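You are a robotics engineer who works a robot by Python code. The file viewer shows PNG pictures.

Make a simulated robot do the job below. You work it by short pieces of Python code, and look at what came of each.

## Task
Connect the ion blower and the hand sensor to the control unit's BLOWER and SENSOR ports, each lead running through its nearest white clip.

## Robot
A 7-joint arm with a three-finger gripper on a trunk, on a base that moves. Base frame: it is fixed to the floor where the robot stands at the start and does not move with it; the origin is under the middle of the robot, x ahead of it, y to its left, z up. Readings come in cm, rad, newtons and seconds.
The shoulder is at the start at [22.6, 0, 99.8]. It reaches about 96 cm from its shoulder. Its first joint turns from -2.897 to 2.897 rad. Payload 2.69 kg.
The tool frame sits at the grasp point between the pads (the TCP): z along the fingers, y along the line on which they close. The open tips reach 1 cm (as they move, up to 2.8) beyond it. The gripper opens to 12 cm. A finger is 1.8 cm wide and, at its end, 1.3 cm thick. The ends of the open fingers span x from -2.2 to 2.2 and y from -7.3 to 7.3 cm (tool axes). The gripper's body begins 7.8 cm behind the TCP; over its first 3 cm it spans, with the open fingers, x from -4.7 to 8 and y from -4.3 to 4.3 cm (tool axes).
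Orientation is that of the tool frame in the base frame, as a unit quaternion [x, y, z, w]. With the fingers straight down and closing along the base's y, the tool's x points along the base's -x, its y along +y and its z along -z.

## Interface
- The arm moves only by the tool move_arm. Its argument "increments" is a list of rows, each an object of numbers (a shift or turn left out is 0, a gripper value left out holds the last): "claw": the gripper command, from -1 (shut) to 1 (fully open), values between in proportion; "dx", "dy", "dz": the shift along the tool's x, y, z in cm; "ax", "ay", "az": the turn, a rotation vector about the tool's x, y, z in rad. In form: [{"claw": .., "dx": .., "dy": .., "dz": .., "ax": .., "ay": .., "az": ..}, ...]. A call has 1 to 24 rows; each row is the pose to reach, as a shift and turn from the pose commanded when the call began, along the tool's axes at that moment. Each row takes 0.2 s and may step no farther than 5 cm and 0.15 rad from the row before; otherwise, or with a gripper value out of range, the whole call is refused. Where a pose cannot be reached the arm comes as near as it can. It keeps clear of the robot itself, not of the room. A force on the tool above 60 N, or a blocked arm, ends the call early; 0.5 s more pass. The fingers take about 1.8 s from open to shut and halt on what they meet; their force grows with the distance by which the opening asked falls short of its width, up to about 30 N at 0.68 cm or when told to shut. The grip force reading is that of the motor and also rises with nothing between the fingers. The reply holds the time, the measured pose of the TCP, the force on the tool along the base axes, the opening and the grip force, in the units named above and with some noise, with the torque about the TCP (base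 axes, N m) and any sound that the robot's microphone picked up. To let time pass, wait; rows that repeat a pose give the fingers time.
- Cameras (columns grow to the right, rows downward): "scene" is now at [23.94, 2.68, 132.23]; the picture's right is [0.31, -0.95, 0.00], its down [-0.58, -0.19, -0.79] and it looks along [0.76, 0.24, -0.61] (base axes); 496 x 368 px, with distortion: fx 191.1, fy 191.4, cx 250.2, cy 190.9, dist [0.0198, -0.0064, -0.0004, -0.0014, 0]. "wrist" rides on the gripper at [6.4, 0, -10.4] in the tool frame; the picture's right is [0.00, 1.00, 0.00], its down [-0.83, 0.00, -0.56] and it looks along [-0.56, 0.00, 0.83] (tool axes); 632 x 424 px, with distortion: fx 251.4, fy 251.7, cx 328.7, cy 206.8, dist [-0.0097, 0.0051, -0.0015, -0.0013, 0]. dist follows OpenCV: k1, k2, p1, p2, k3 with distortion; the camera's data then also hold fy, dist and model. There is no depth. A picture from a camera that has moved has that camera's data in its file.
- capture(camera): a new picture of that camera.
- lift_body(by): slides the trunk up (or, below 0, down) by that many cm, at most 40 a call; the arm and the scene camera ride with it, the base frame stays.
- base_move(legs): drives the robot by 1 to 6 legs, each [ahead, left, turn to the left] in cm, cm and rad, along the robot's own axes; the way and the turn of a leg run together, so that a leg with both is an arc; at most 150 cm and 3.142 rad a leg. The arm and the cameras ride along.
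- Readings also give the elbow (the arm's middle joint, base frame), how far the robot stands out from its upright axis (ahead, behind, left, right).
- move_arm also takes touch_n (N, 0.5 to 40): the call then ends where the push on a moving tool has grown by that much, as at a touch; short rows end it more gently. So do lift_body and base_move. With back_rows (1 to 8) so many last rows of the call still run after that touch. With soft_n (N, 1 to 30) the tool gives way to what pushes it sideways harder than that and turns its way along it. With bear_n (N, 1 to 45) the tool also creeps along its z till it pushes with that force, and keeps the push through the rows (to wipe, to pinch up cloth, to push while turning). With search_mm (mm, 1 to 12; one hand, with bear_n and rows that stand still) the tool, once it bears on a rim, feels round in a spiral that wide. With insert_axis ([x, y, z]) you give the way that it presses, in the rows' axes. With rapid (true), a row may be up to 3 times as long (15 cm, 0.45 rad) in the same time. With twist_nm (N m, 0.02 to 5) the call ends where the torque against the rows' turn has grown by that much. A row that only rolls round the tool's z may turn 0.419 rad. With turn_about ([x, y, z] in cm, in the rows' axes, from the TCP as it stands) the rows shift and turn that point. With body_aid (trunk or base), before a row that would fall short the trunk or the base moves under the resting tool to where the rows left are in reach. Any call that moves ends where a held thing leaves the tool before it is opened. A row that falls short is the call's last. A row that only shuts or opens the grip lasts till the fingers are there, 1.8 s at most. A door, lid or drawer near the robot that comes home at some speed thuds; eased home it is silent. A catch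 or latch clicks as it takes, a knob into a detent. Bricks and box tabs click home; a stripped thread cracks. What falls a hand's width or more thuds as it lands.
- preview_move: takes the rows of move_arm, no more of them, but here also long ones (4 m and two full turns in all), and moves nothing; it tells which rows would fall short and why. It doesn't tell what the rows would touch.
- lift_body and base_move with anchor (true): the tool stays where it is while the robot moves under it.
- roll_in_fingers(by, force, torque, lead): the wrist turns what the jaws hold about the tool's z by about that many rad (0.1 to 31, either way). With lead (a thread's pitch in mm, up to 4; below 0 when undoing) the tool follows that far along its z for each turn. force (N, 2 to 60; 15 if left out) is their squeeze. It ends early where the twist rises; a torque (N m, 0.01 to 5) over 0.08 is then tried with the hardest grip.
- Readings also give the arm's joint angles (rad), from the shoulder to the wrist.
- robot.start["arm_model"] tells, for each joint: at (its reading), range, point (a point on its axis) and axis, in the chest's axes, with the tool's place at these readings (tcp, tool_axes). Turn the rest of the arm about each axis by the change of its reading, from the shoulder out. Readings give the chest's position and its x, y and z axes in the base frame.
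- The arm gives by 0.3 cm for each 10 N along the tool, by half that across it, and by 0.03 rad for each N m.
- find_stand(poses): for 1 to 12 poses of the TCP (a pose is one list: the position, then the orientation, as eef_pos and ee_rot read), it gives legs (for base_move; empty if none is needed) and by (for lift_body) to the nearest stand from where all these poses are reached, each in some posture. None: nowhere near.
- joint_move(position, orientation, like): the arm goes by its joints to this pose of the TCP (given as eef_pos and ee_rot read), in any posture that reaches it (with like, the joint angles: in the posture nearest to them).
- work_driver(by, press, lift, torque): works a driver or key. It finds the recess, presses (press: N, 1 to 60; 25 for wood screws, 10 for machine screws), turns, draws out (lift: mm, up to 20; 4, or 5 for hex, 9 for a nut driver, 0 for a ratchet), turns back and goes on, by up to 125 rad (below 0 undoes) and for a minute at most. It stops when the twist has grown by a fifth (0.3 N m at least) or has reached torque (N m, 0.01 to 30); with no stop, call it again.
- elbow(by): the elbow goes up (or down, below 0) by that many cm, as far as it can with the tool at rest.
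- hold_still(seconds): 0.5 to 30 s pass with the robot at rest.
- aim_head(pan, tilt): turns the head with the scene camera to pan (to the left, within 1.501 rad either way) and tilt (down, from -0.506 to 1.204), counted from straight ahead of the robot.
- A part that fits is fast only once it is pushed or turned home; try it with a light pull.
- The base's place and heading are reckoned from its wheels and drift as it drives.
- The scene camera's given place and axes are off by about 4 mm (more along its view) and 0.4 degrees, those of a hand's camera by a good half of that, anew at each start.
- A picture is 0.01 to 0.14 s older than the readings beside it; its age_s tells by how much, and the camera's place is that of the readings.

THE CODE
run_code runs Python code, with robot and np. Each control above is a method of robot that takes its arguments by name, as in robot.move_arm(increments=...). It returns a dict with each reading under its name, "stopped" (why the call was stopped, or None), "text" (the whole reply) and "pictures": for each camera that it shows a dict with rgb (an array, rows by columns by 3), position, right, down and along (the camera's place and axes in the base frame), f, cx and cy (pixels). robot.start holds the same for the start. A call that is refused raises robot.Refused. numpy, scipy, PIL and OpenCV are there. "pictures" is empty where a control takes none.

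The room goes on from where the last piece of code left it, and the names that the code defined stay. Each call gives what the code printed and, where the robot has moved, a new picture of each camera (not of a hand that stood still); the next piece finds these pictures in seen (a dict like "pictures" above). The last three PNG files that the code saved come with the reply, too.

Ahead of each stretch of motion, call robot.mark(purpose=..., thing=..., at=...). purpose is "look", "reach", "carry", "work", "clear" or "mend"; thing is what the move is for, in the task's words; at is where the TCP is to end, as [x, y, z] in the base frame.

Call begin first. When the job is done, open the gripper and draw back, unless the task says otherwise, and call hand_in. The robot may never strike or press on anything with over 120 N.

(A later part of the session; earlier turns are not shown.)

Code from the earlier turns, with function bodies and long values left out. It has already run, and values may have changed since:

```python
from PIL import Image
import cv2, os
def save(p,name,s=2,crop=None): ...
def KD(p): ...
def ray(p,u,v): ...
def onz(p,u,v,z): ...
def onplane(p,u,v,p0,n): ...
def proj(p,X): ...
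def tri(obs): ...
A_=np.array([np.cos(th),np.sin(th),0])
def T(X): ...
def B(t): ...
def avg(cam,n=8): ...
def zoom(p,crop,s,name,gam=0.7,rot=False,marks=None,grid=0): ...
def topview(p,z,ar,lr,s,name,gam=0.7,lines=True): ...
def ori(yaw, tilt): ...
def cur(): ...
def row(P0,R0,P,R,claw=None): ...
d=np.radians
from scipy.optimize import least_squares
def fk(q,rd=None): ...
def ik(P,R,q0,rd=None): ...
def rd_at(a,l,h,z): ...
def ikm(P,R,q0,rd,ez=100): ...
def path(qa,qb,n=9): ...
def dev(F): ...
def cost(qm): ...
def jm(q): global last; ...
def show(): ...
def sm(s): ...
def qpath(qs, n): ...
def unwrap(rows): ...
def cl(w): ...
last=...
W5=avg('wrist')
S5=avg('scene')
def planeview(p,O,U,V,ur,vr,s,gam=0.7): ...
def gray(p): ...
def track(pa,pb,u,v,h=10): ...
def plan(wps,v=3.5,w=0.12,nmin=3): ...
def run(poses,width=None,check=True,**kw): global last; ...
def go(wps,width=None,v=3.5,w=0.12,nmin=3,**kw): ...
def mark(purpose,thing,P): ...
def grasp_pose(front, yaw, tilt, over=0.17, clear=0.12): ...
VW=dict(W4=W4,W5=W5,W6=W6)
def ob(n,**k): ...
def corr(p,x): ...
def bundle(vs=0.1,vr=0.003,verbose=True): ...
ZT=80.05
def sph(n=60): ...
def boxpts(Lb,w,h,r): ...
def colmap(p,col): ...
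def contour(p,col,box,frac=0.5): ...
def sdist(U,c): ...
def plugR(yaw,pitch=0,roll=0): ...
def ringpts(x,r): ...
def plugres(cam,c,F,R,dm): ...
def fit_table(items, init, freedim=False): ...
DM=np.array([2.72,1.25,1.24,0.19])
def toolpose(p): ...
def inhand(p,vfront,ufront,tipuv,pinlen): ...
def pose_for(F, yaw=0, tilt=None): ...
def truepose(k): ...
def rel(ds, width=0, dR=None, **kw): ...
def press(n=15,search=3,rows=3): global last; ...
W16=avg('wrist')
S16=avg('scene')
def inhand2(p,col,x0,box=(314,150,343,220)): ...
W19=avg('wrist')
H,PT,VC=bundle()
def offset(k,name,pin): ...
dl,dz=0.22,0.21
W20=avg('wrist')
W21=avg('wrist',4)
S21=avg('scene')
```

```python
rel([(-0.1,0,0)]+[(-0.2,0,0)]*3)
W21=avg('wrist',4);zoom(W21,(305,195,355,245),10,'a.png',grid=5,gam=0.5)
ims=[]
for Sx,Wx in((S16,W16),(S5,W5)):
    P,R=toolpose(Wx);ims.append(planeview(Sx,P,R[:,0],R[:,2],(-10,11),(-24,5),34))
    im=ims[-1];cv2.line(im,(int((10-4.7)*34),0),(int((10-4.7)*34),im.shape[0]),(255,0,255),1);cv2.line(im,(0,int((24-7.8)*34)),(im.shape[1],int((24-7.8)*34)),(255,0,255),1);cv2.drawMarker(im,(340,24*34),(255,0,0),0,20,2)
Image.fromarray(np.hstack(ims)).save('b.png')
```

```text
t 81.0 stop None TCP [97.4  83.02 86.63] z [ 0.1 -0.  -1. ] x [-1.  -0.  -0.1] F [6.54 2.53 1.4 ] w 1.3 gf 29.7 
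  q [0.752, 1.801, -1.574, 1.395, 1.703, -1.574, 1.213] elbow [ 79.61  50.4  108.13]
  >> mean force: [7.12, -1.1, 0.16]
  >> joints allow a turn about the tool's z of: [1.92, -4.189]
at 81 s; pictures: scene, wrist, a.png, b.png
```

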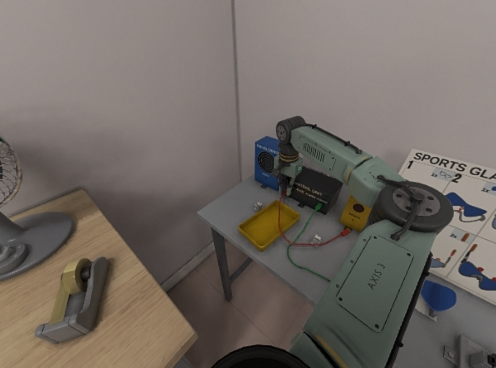

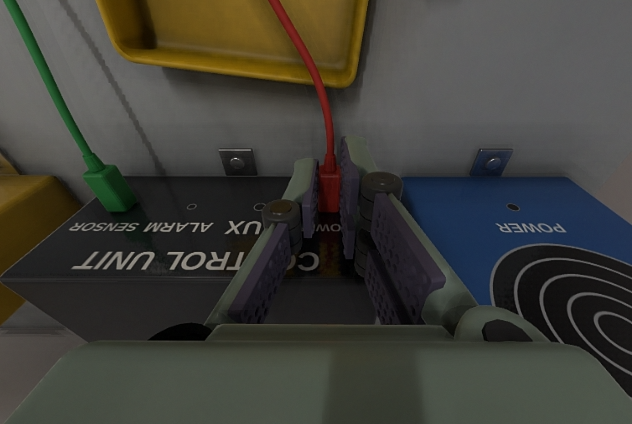

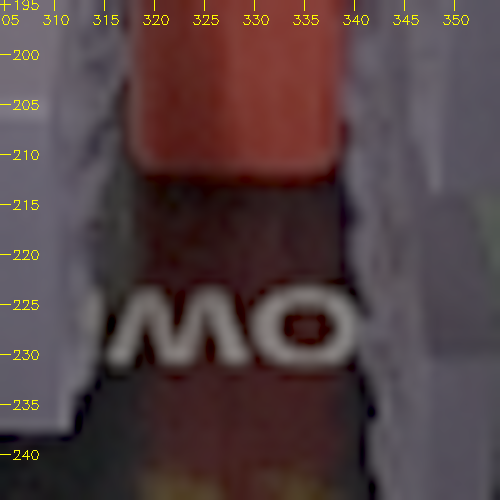

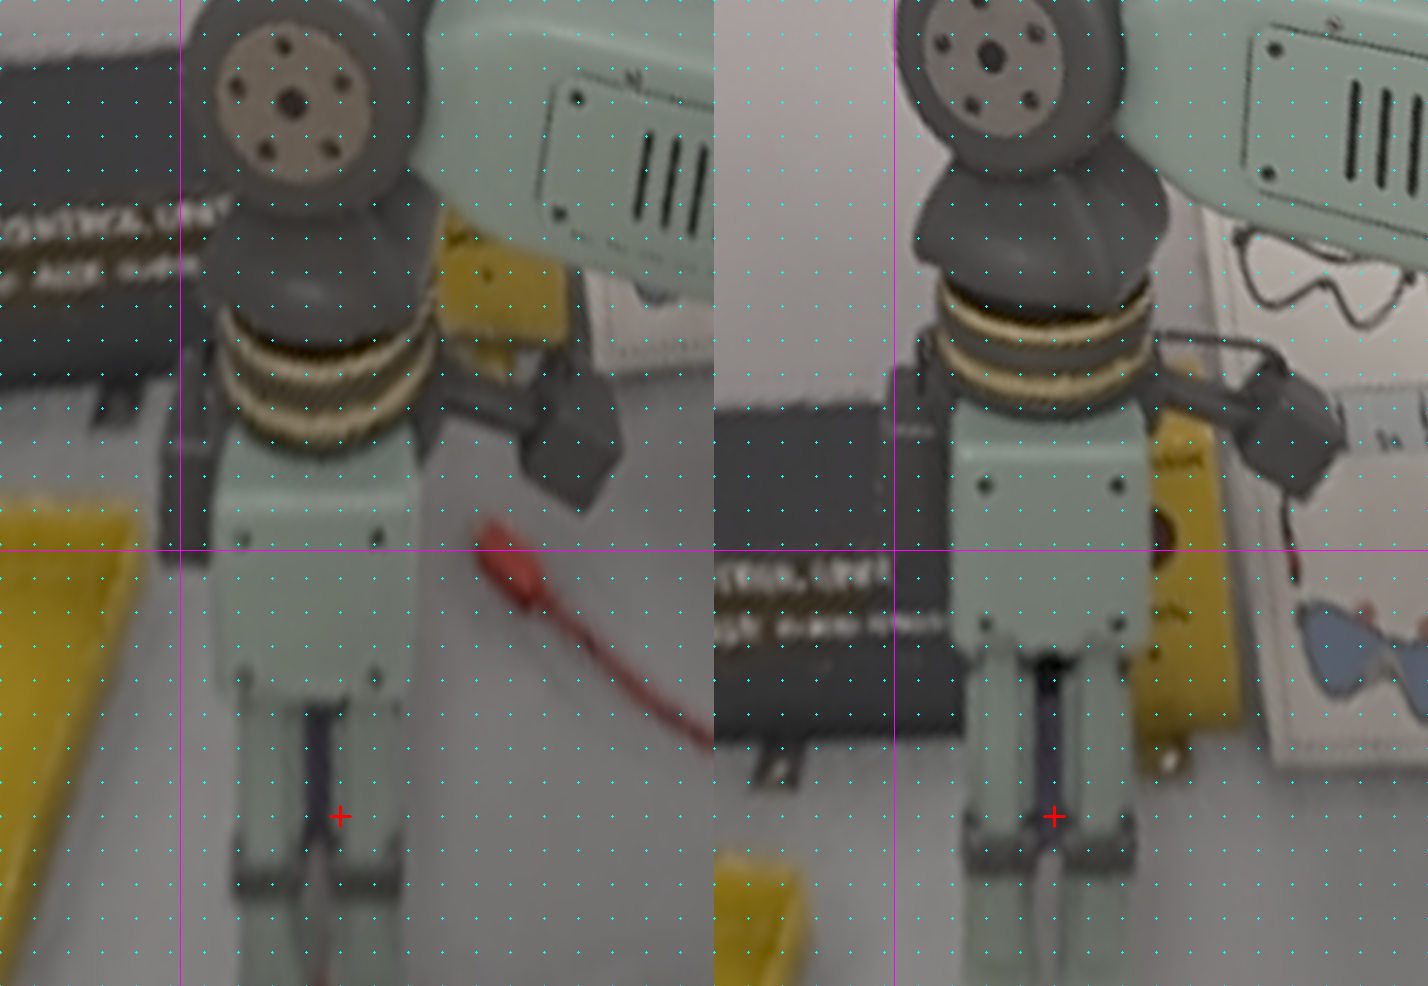

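```python
P,R=cur()
mark("clear","red lead's plug in the BLOWER port",P+B([-1,0,4]))
run([(P,R)],width=2.6)
Pk,Rk=grasp_pose((97.3,58.0),d(-22),d(12.5),over=0.25,clear=0.1);print(T(Pk))
mark("reach","red lead's other plug",Pk)
P,R=cur()
go([(P+B([-1.2,0,2.5]),R),(B([93.5,75,91.5]),ori(d(-6),d(8))),(B([93,62,90]),ori(d(-19),d(12))),(Pk+B([-0.6,0.2,3.3]),Rk)],width=2.6,v=3,w=0.13)
W22=avg('wrist');zoom(W22,(220,100,440,260),6.5,'a.png',grid=10)
S22=avg('scene');topview(S22,80.4,(66,102),(30,100),21,'b.png')
```

```text
t 82.2 stop None TCP [97.42 83.   86.62] z [ 0.1  -0.   -0.99] x [-0.99 -0.   -0.1 ] F [ 0.29  0.09 -1.1 ] w 2.58 gf 0.1 
  q [0.752, 1.799, -1.574, 1.395, 1.702, -1.573, 1.213] elbow [ 79.6  50.5 107.8]
  >> mean force: [0.05, -0.24, 0.05]
  >> joints allow a turn about the tool's z of: [1.745, -4.189]
[94.51 59.13 83.36]
t 85.0 stop None TCP [93.53 59.47 86.74] z [ 0.19 -0.08 -0.98] x [-0.91  0.37 -0.2 ] F [-0.63  0.01 -1.1 ] w 2.58 gf 0.1 
  q [1.398, 1.845, -1.492, 1.943, 1.644, -1.536, 1.515] elbow [ 70.27  30.33 109.92]
  >> joints allow a turn about the tool's z of: [1.396, -4.363]
at 85 s; pictures: scene, wrist, a.png, b.png
```

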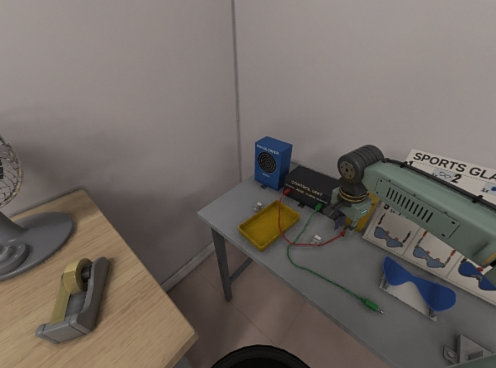

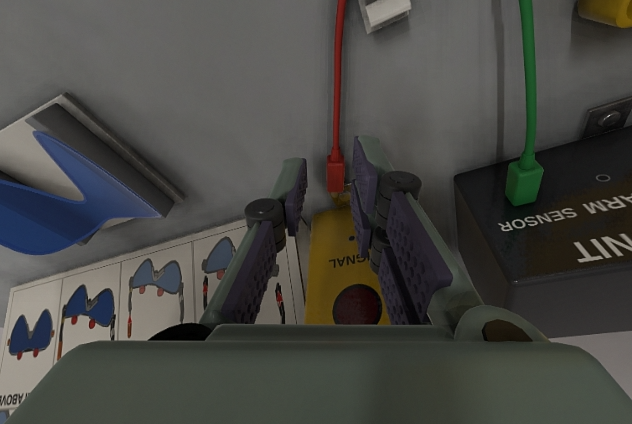

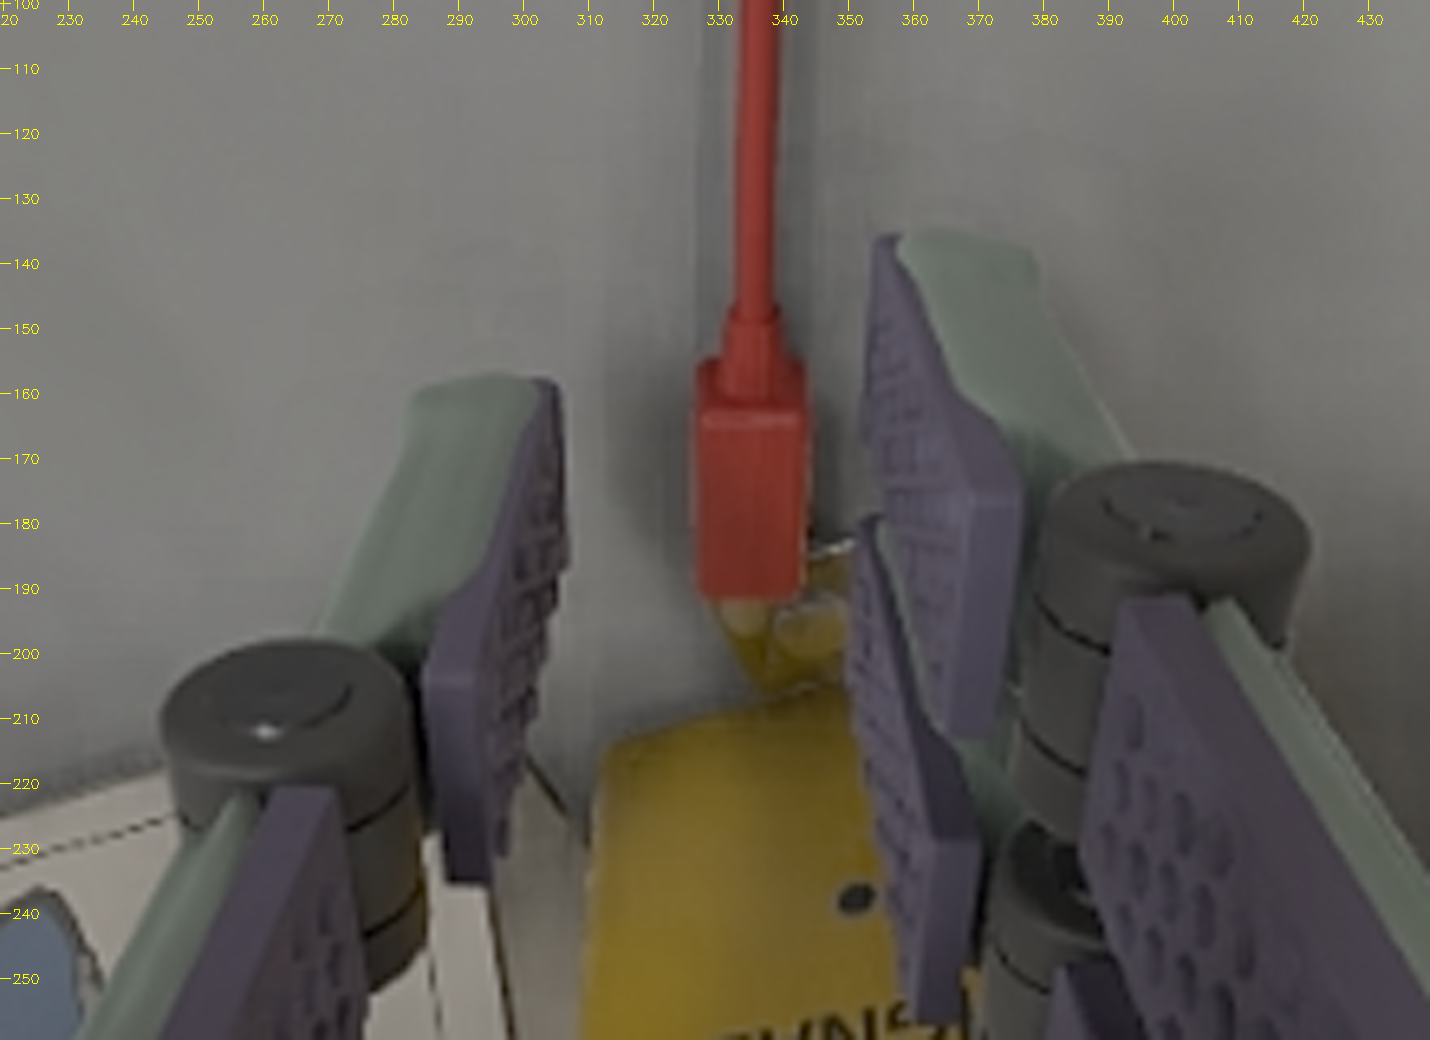

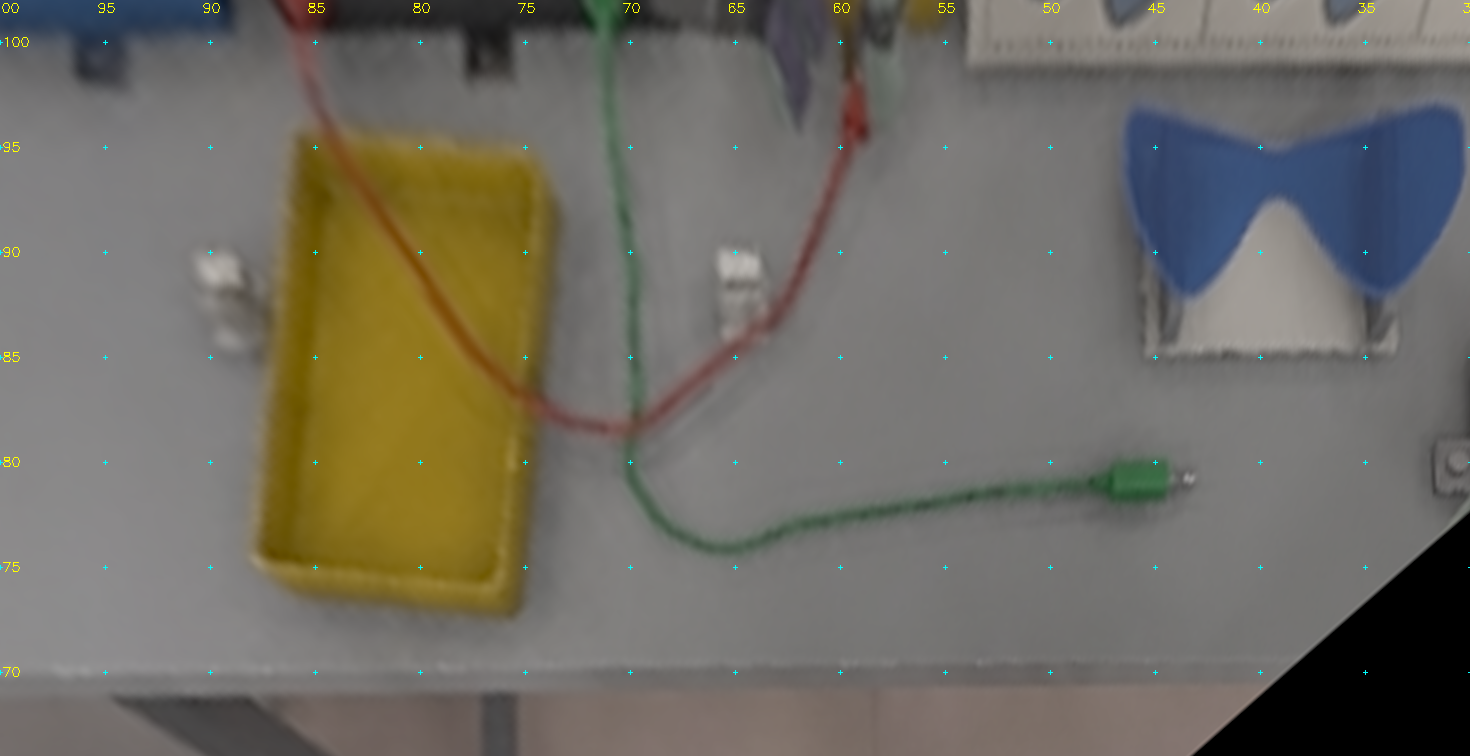

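```python
W22c=corr(W22,H)
f=W22['f32'];W22r=dict(W22)
def colmap(p,col):
    f=p['f32']
    if col=='g': return f[...,1]-0.5*(f[...,0]+f[...,2])
    return f[...,0]-f[...,1]-1.2*np.maximum(f[...,1]-f[...,2],0)
c=contour(W22,'r',(321,143,349,197));x,e=fit_table([(W22c,c,0)],[[97.5,58.2,d(-22)]]);print(x[:2],np.degrees(x[2]),e)
print('signal',proj(W22c,PT['signal']),'tab',proj(W22c,[PT['tab1'],PT['tab2']]))
zoom(W22,(310,140,365,215),14,'a.png',grid=5,marks=c[::3])
zoom(W19,(0,140,60,210),14,'b.png',grid=5)
```

```text
[98.11 57.92] -22.094266742191188 0.19635096063393326
signal [[350.16 235.05]] tab [[326.   186.92]
 [353.29 179.11]]
at 85 s; pictures: a.png, b.png
```

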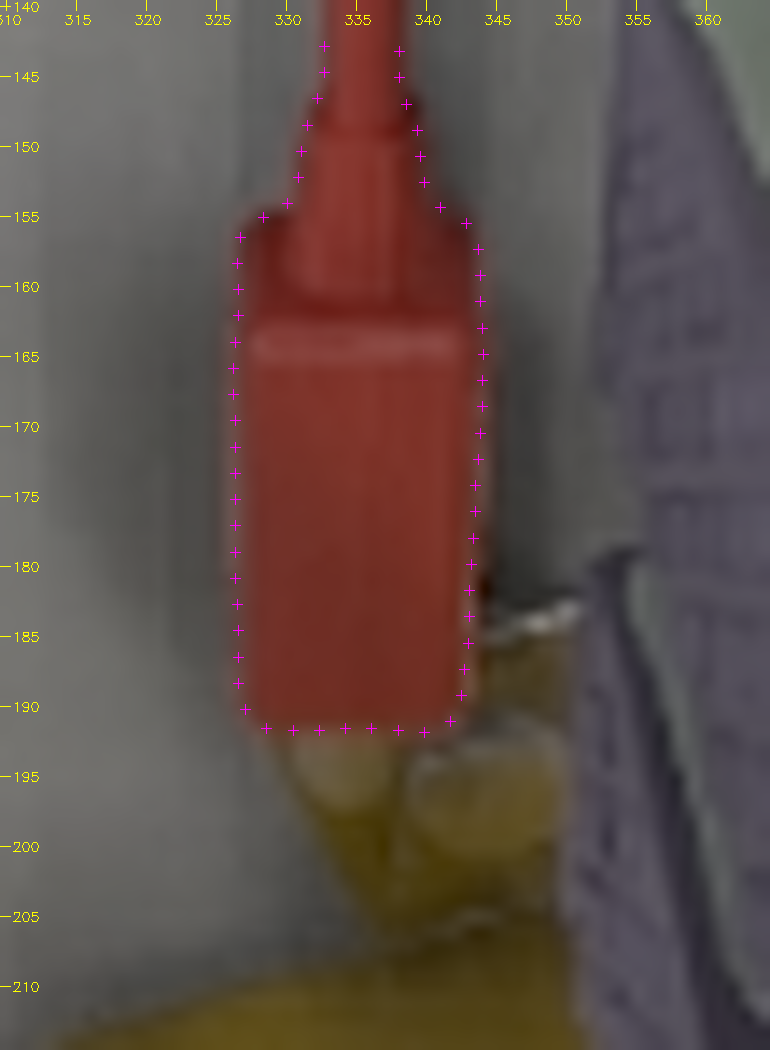

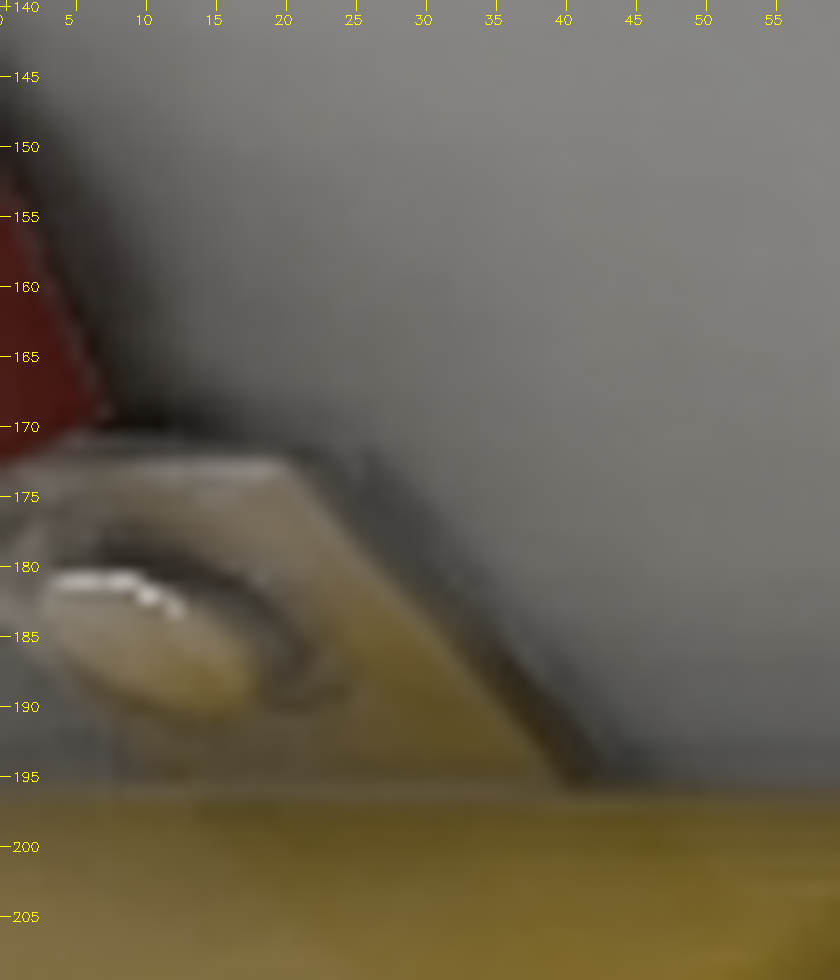

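```python
Pk,Rk=grasp_pose(x[:2],x[2],d(12.5),over=0.3,clear=0.1)
last['eef_pos']=list(toolpose(W22)[0]);P0,R0=cur()
run([(P0+(Pk+[0,0,.5]-P0)*s,Rk) for s in(.15,.33,.52,.7,.87,1)]+[(Pk+[0,0,z],Rk) for z in(.33,.2,.1,0)],width=2.2,touch_n=3)
W23=avg('wrist',4);zoom(W23,(260,110,400,270),7,'a.png',grid=10)
P,R=toolpose(W23);print(T(P),T(Pk),'tip corner',(P+R@[2.2,0,2.78])[2])
c=contour(W23,'r',(312,150,345,220));x2,e=fit_table([(corr(W23,H),c,0)],[x]);print(x2[:2],np.degrees(x2[2]),e,'lead',(B([x2[0],x2[1],0])-(P+R@[-2.2,0,2.8]))@plugR(x2[2])[:,0],'signal',proj(corr(W23,H),PT['signal']))
```

```text
t 87.6 stop None TCP [95.33 59.08 83.16] z [ 0.2  -0.09 -0.98] x [-0.9   0.37 -0.22] F [ 0.72 -0.92  0.1 ] w 2.21 gf 0.0 
  q [1.375, 1.81, -1.566, 1.915, 1.576, -1.482, 1.506] elbow [ 71.2   30.42 108.04]
  >> joints allow a turn about the tool's z of: [1.396, -4.363]
[95.27 59.21 83.15] [95.28 59.06 83.36] tip corner 79.95782498437963
[97.86 58.09] -22.185861907582094 0.2759829302342943 lead 0.05973361939625843 signal [[346.06 264.73]]
at 88 s; pictures: scene, wrist, a.png
```

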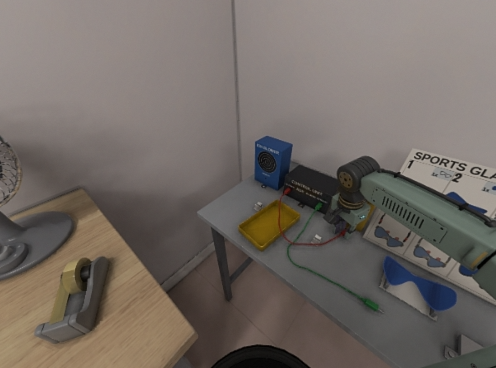

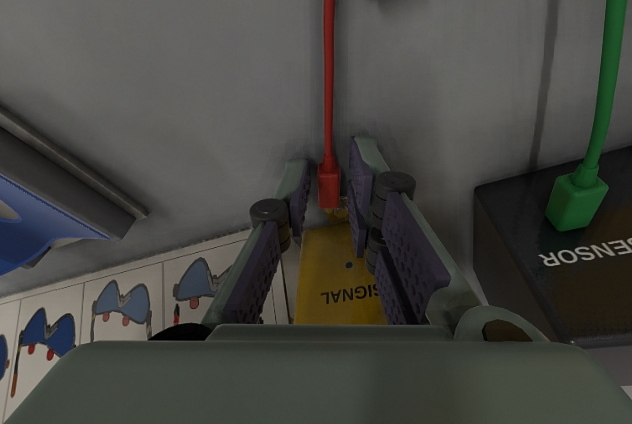

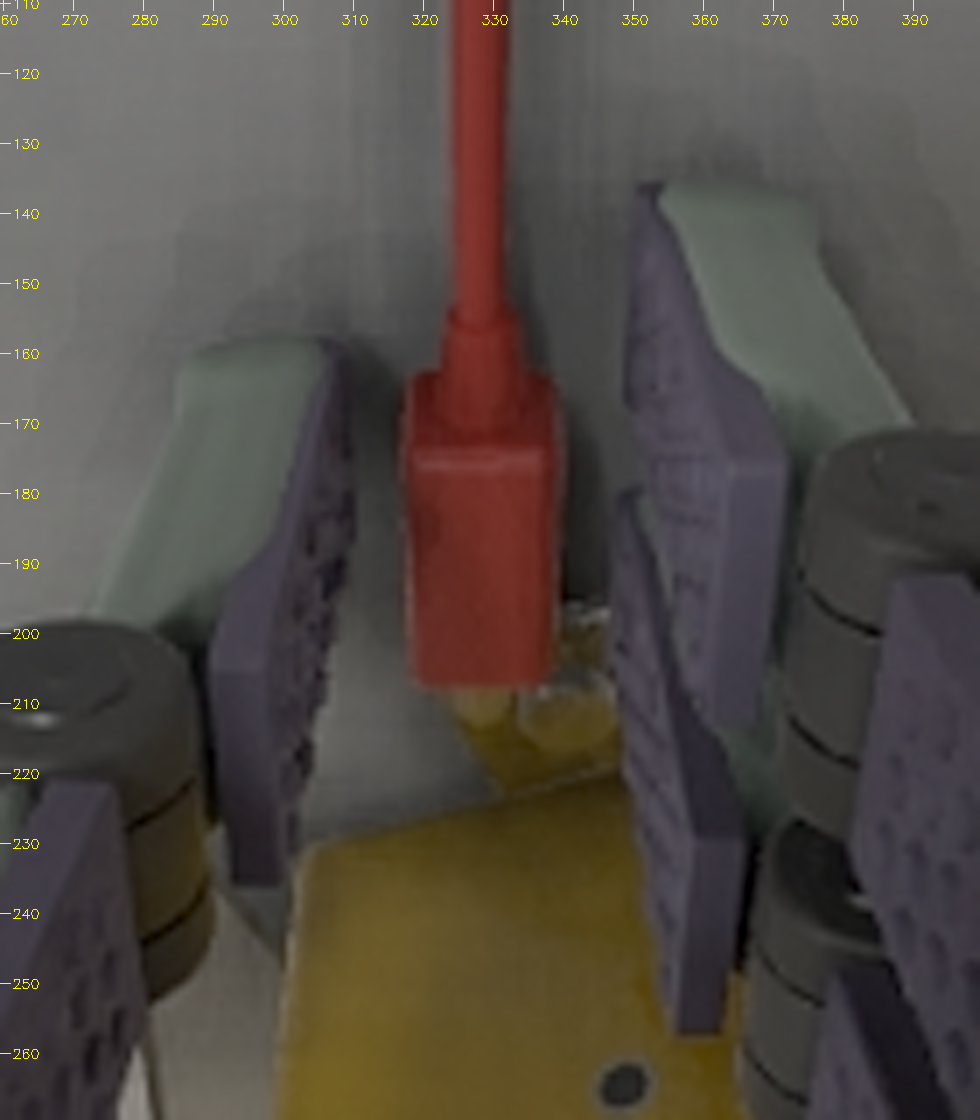

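```python
f_=plugR(x2[2])[:,0];P0,R0=cur()
run([(P0-0.16*f_+[0,0,0.03],R0)],width=2.2)
run([cur()]*2,width=0)
W24=avg('wrist');zoom(W24,(290,130,370,280),9,'a.png',grid=5)
zoom(W24,(450,150,632,300),8,'b.png',grid=10)
Fh,fh=inhand2(W24,'r',x2)
```

```text
t 88.0 stop None TCP [95.13 59.21 83.41] z [ 0.2  -0.09 -0.98] x [-0.9   0.37 -0.22] F [-0.03  0.1   0.  ] w 2.21 gf 0.2 
  q [1.375, 1.81, -1.564, 1.915, 1.578, -1.482, 1.508] elbow [ 70.99  30.71 108.11]
  >> joints allow a turn about the tool's z of: [1.396, -4.363]
t 89.2 stop None TCP [95.12 59.22 83.42] z [ 0.2  -0.09 -0.98] x [-0.9   0.37 -0.22] F [-0.25  0.13  0.2 ] w 1.3 gf 29.9 
  q [1.375, 1.812, -1.564, 1.915, 1.578, -1.484, 1.508] elbow [ 71.22  30.62 108.18]
  >> mean force: [-0.11, 0.14, -0.03]
  >> joints allow a turn about the tool's z of: [1.396, -4.363]
fit [97.93 58.14] -22.507440444745846 0.3458650974085911 front [-2.33 -0.03  3.24] dir [-0.98 -0.01  0.22] lead 0.22146826951240714
at 89 s; pictures: scene, wrist, a.png, b.png
```

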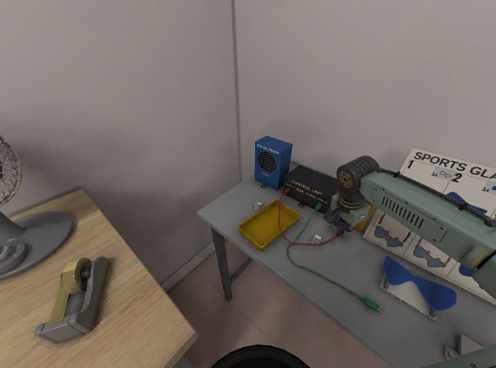

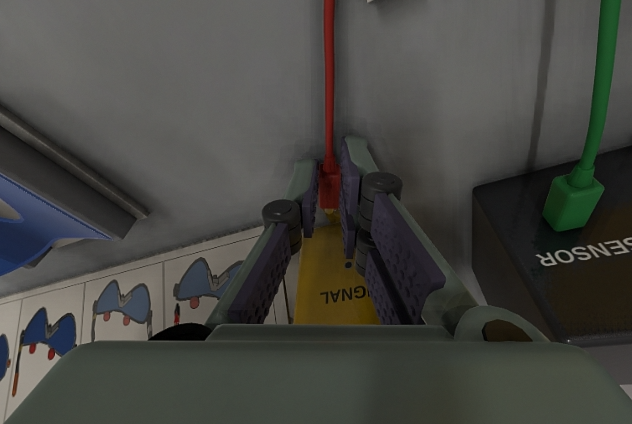

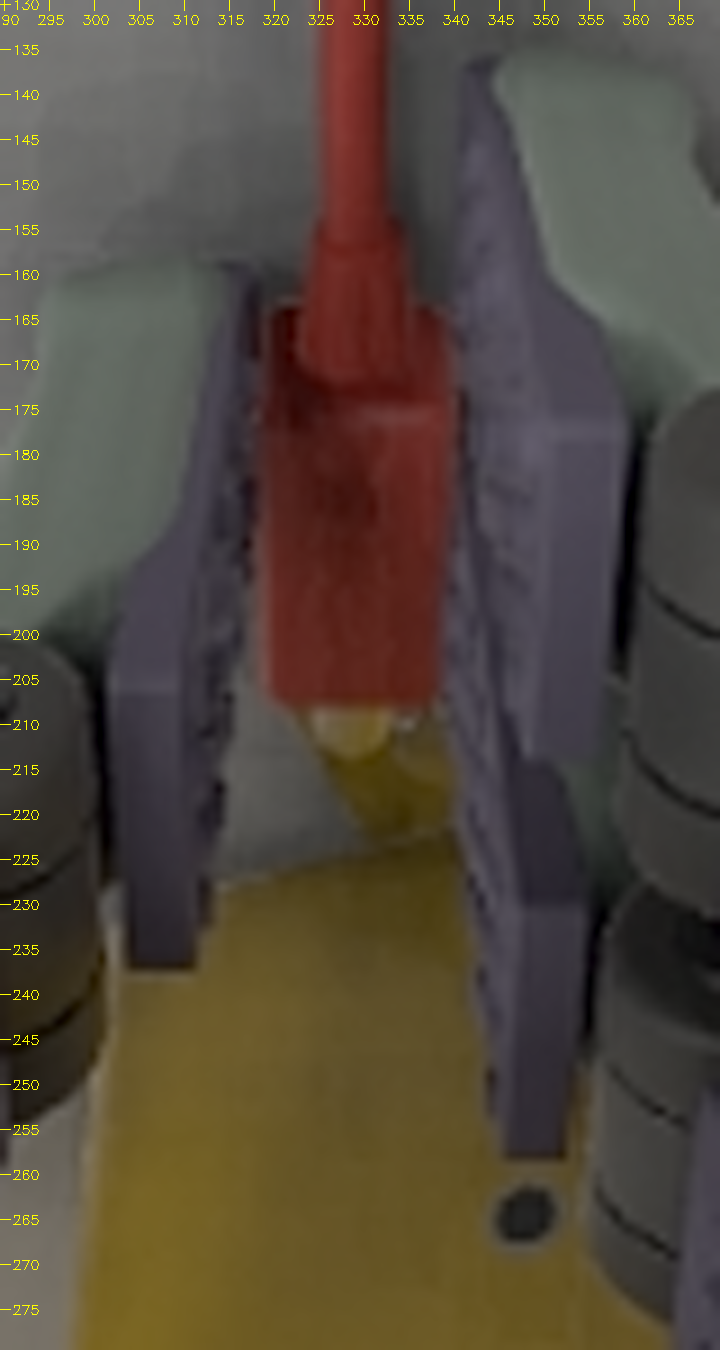

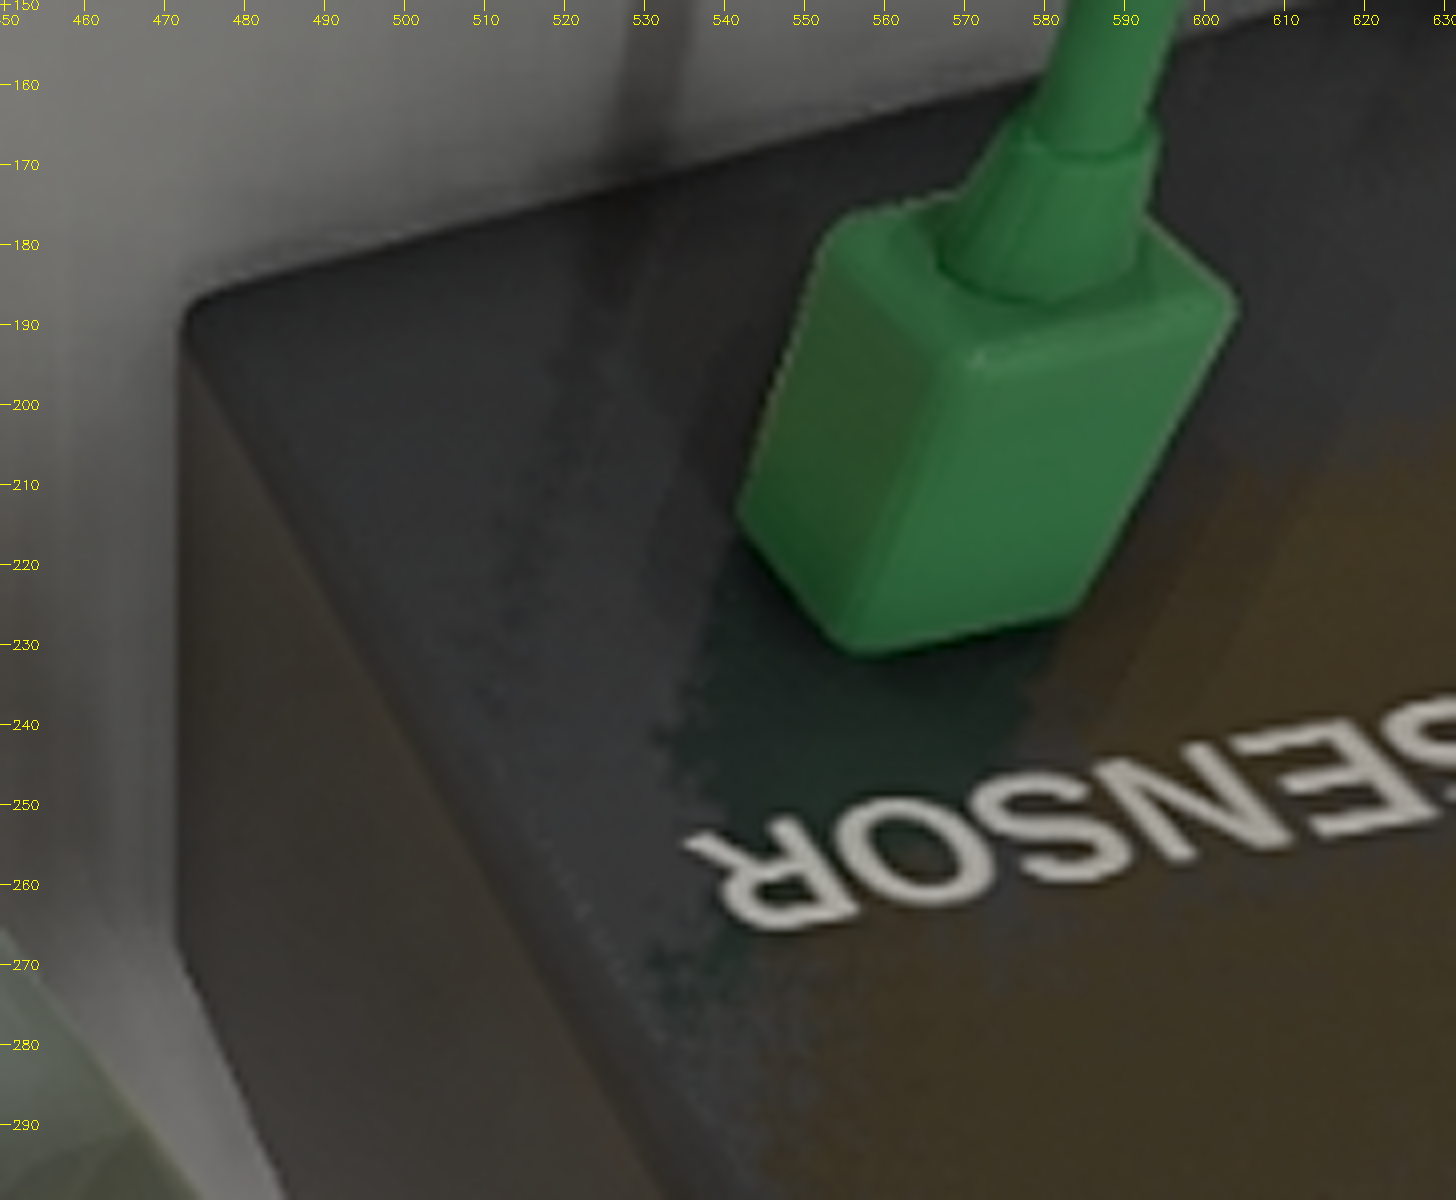

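```python
def refine(p,pts_,plugs=(),vs=0.15,vr=0.003):
    def f(v):
        c=corr(p,H+v);r=[v[:3]/vs,v[3:]/vr]
        if pts_: r.append(((proj(c,[PT[n] for n in pts_])-np.array(list(pts_.values())))/0.4).ravel())
        for n,cc in plugs: r.append(plugres(c,cc,PT[n],plugR(0),DM)/0.4*np.sqrt(8/len(cc)))
        return np.concatenate(r)
    s=least_squares(f,np.zeros(6),loss='soft_l1',x_scale=[1,1,1,.02,.02,.02],diff_step=None);print('view corr',s.x[:3],np.degrees(s.x[3:]),'rms',np.sqrt(np.mean(s.fun**2)));return s.x
def inhand3(k,col,x0,box=(314,150,343,220),zt=79.97):
    global ZT
    z0=ZT;ZT=zt
    c=contour(VW[k],col,box);x,e=fit_table([(corr(VW[k],H+VC[k]),c,0)],[x0]);P,R=truepose(k);ZT=z0
    F=B([x[0],x[1],zt+.6]);f=plugR(x[2])[:,0]
    print('fit',x[:2],np.degrees(x[2]),e,'front',R.T@(F-P),'dir',R.T@f,'lead',(F-(P+R@[-2.2,0,2.8]))@f)
    fh=R.T@f;fh[1]=0
    return R.T@(F-P),fh/np.linalg.norm(fh)
VW['W24']=W24;VC['W24']=refine(W24,dict(signal=(347.8,264.6),cu_br=(473.5,187)),[('sens_port',contour(W24,'g',(535,165,612,238)))])
Fh,fh=inhand3('W24','r',x2)
sock=PT['power']
Pi,Ri=pose_for(sock-A_*(1.0+0.9));print(T(Pi),T(Ri[:,2]))
mark("carry","red lead's plug to the ion blower's POWER socket",pose_for(sock)[0])
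P,R=cur()
wps=[(P+B([-1.2,0.5,4.5]),R),(B([90,66,96]),ori(d(-20),d(12.5))),(B([88.5,81,98.5]),ori(d(-6),d(12.5))),(B([90,93,94]),ori(d(3),d(12.5))),(Pi+B([-1.5,0,2.2]),Ri),(Pi,Ri)]
go(wps,width=0,v=2.6,w=0.11)
W25=avg('wrist');zoom(W25,(60,150,490,320),3.6,'a.png',grid=10)
S25=avg('scene');topview(S25,80.4,(66,102),(35,105),21,'b.png')
```

```text
view corr [-0.05  0.01  0.2 ] [ 0.08 -0.11 -0.01] rms 0.32901437344786516
fit [97.96 58.04] -22.59191245728425 0.3413054385066037 front [-2.28 -0.03  3.15] dir [-0.98 -0.01  0.22] lead 0.15834563755578063
[95.55 94.86 86.42] [ 0.22 -0.   -0.98]
t 94.3 stop None TCP [95.61 95.03 86.37] z [ 0.22  0.   -0.98] x [-0.98  0.   -0.22] F [ 0.12 -0.38 -0.3 ] w 1.3 gf 30.3 
  q [0.463, 1.796, -1.62, 1.234, 1.581, -1.548, 1.344] elbow [ 78.67  60.65 107.32]
  >> joints allow a turn about the tool's z of: [1.571, -4.189]
at 95 s; pictures: scene, wrist, a.png, b.png
```

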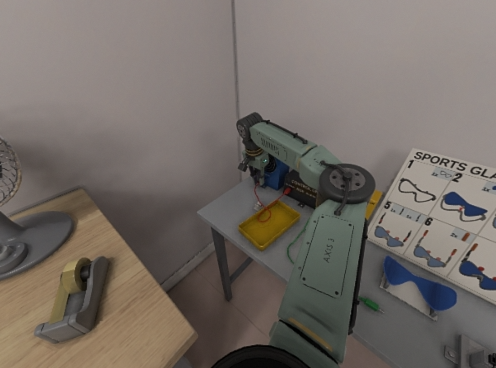

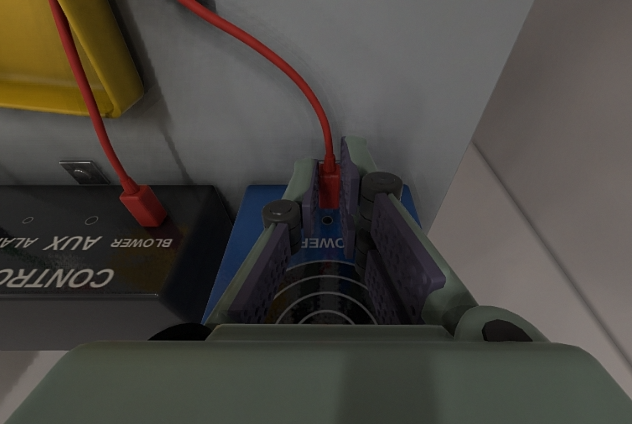

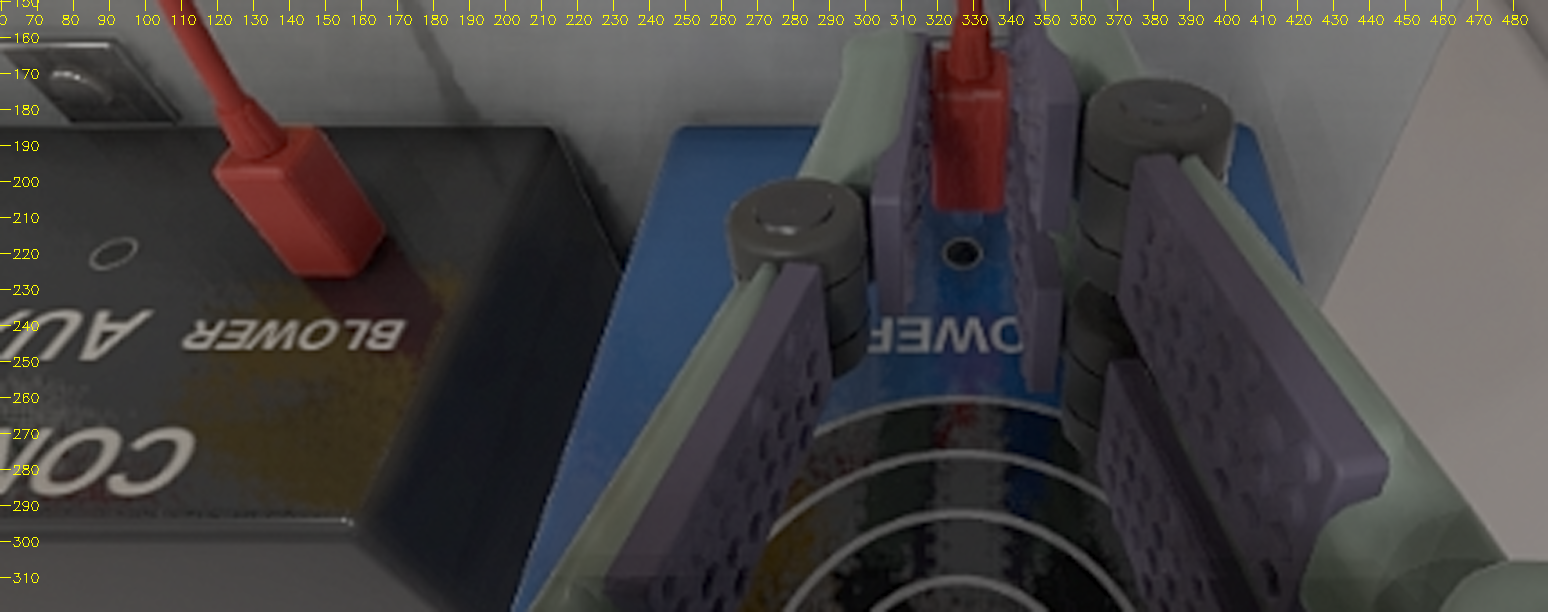

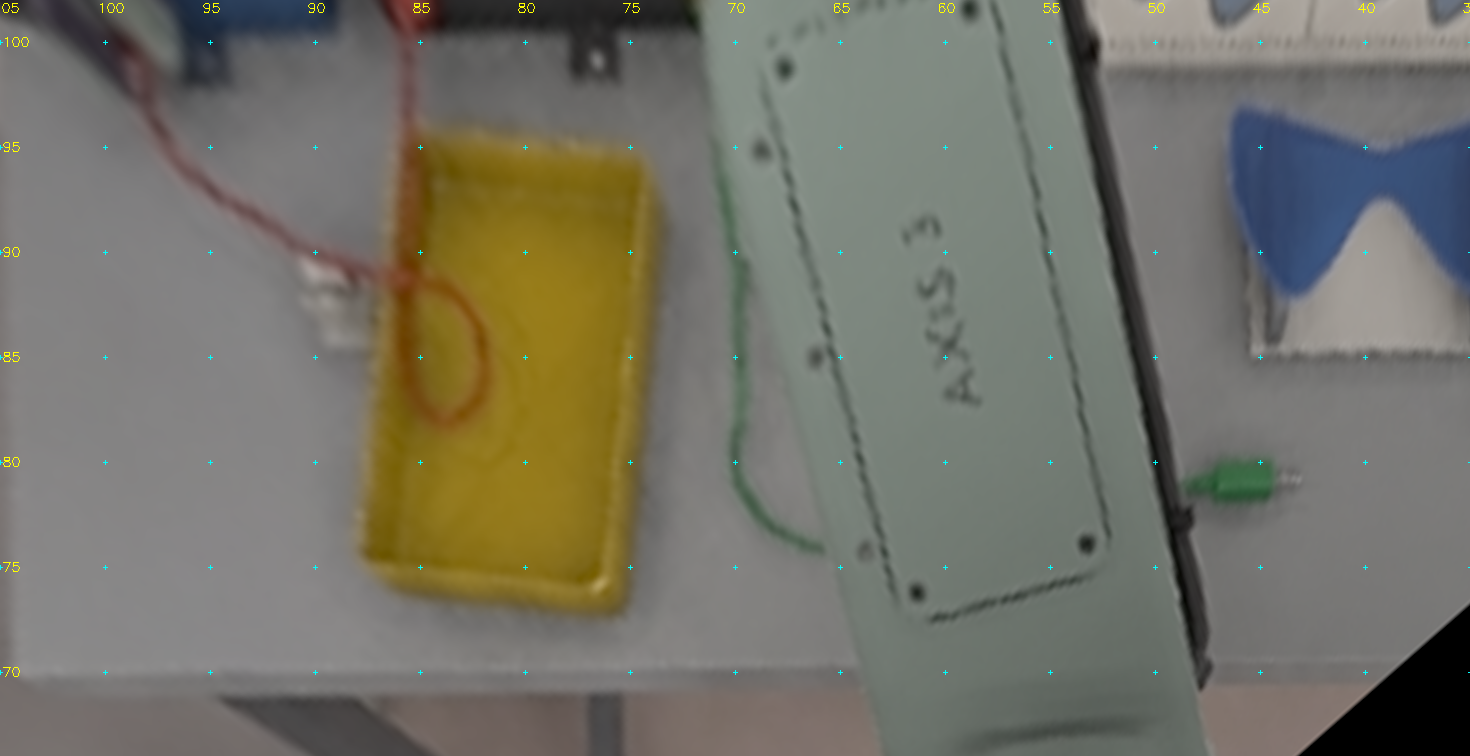

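```python
zoom(W25,(305,190,355,240),20,'a.png',grid=5,gam=0.5)
zoom(W25,(10,150,120,240),12,'b.png',grid=5,gam=0.5)
```

```text
at 95 s; pictures: a.png, b.png
```

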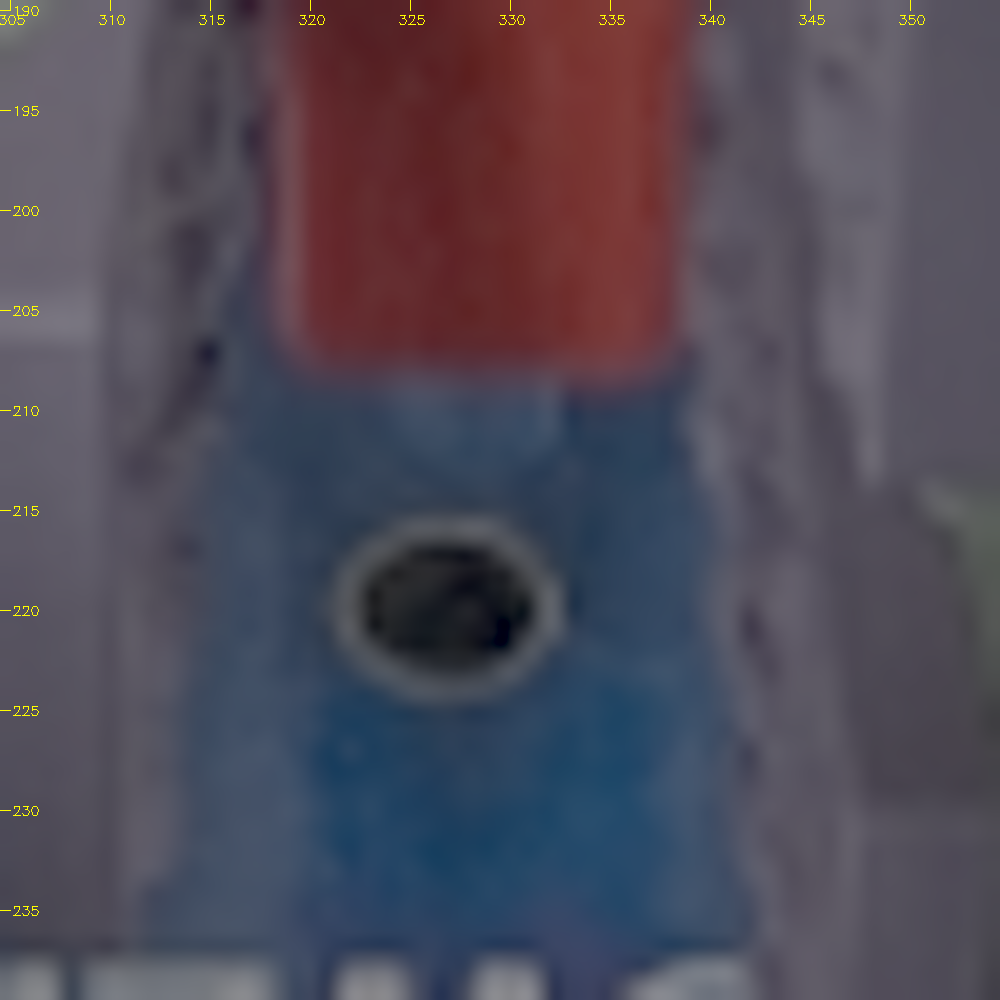

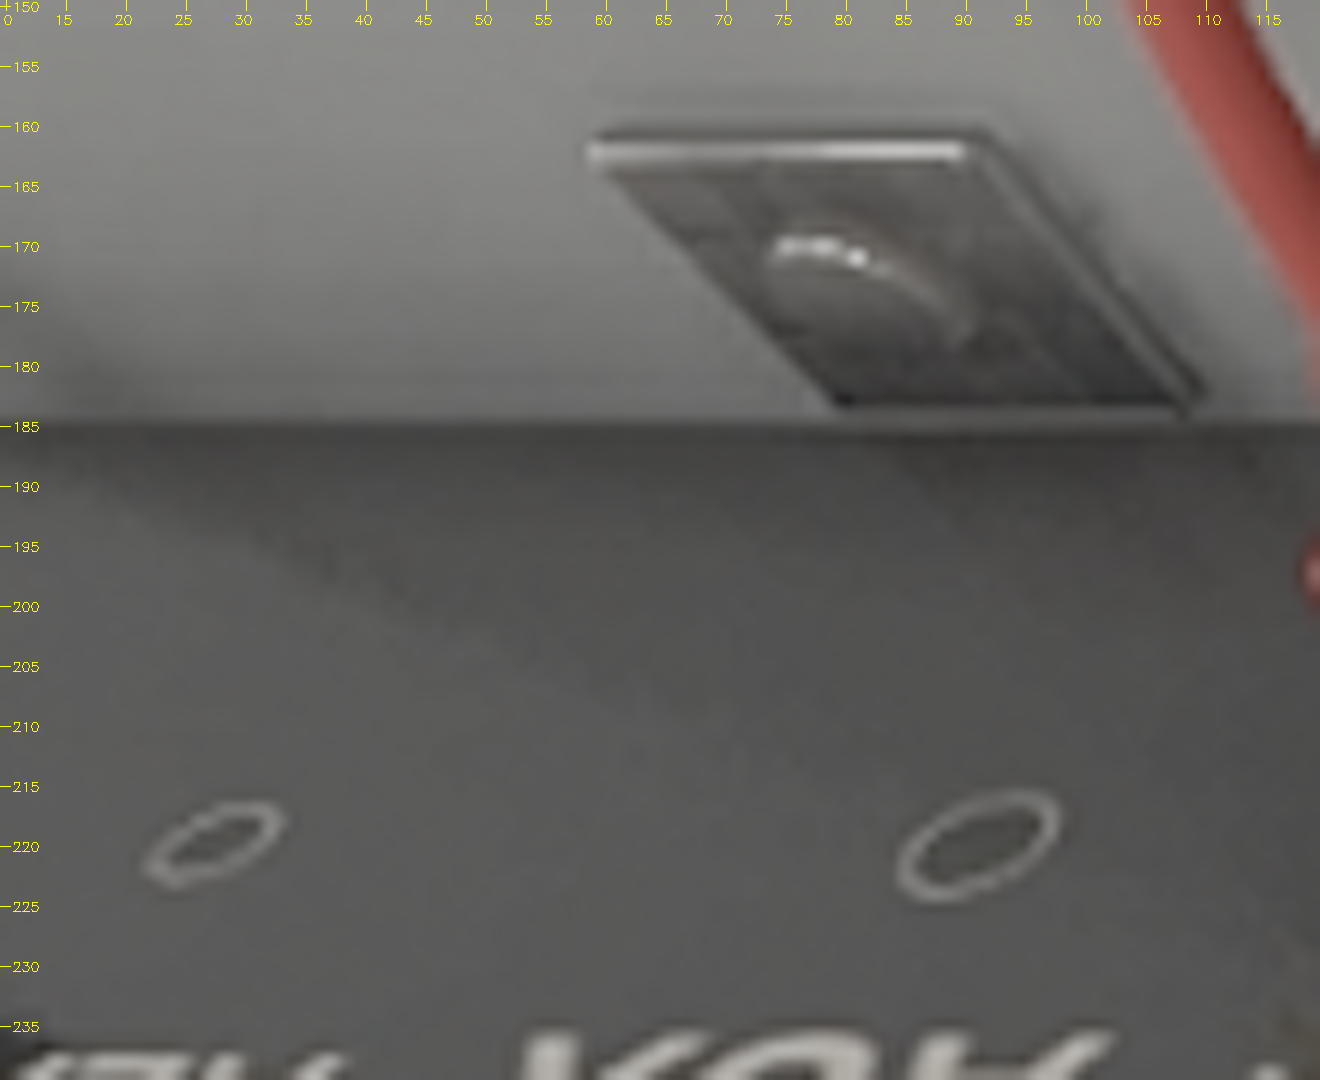

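```python
VW['W25']=W25;VC['W25']=refine(W25,dict(power=(326.85,219.9),aux=(91.1,219.9),alarm=(27.4,219.8),ctab1=(58.2,161.8),ctab2=(90,161.8),cu_bl=(212.5,185)))
o=offset('W25','power',1.0)
# how flush the two seated plugs are
def seat(k,name,col,box):
    c=contour(VW[k],col,box);cam=corr(VW[k],H+VC[k])
    s=least_squares(lambda x:plugres(cam,c,PT[name]+A_*x[0],plugR(0,0,x[1]),DM),[0,0],loss='soft_l1',f_scale=.3,x_scale=.1);print(name,'gap',-s.x[0],'roll',np.degrees(s.x[1]),'rms',np.sqrt(np.mean(s.fun**2)))
seat('W25','blw','r',(112,176,172,231));seat('W19','sens_port','g',(98,184,156,240))
```

```text
view corr [0.1  0.12 0.06] [-0.08 -0.01 -0.05] rms 0.5271947747317901
true [95.75 94.99 86.32] read [95.62 94.9  86.26] tip [99.69 94.95 83.77] dir [ 1.   -0.    0.01] offset [ 0.68 -0.12  0.08] tip px [[328.53 212.42]]
blw gap -0.019698589136132667 roll -0.43933521223633465 rms 1.1210596608734076
sens_port gap 0.06230870180218503 roll -2.550764929408189 rms 0.7342426549505285
at 95 s; pictures: none, as the robot has not moved
```

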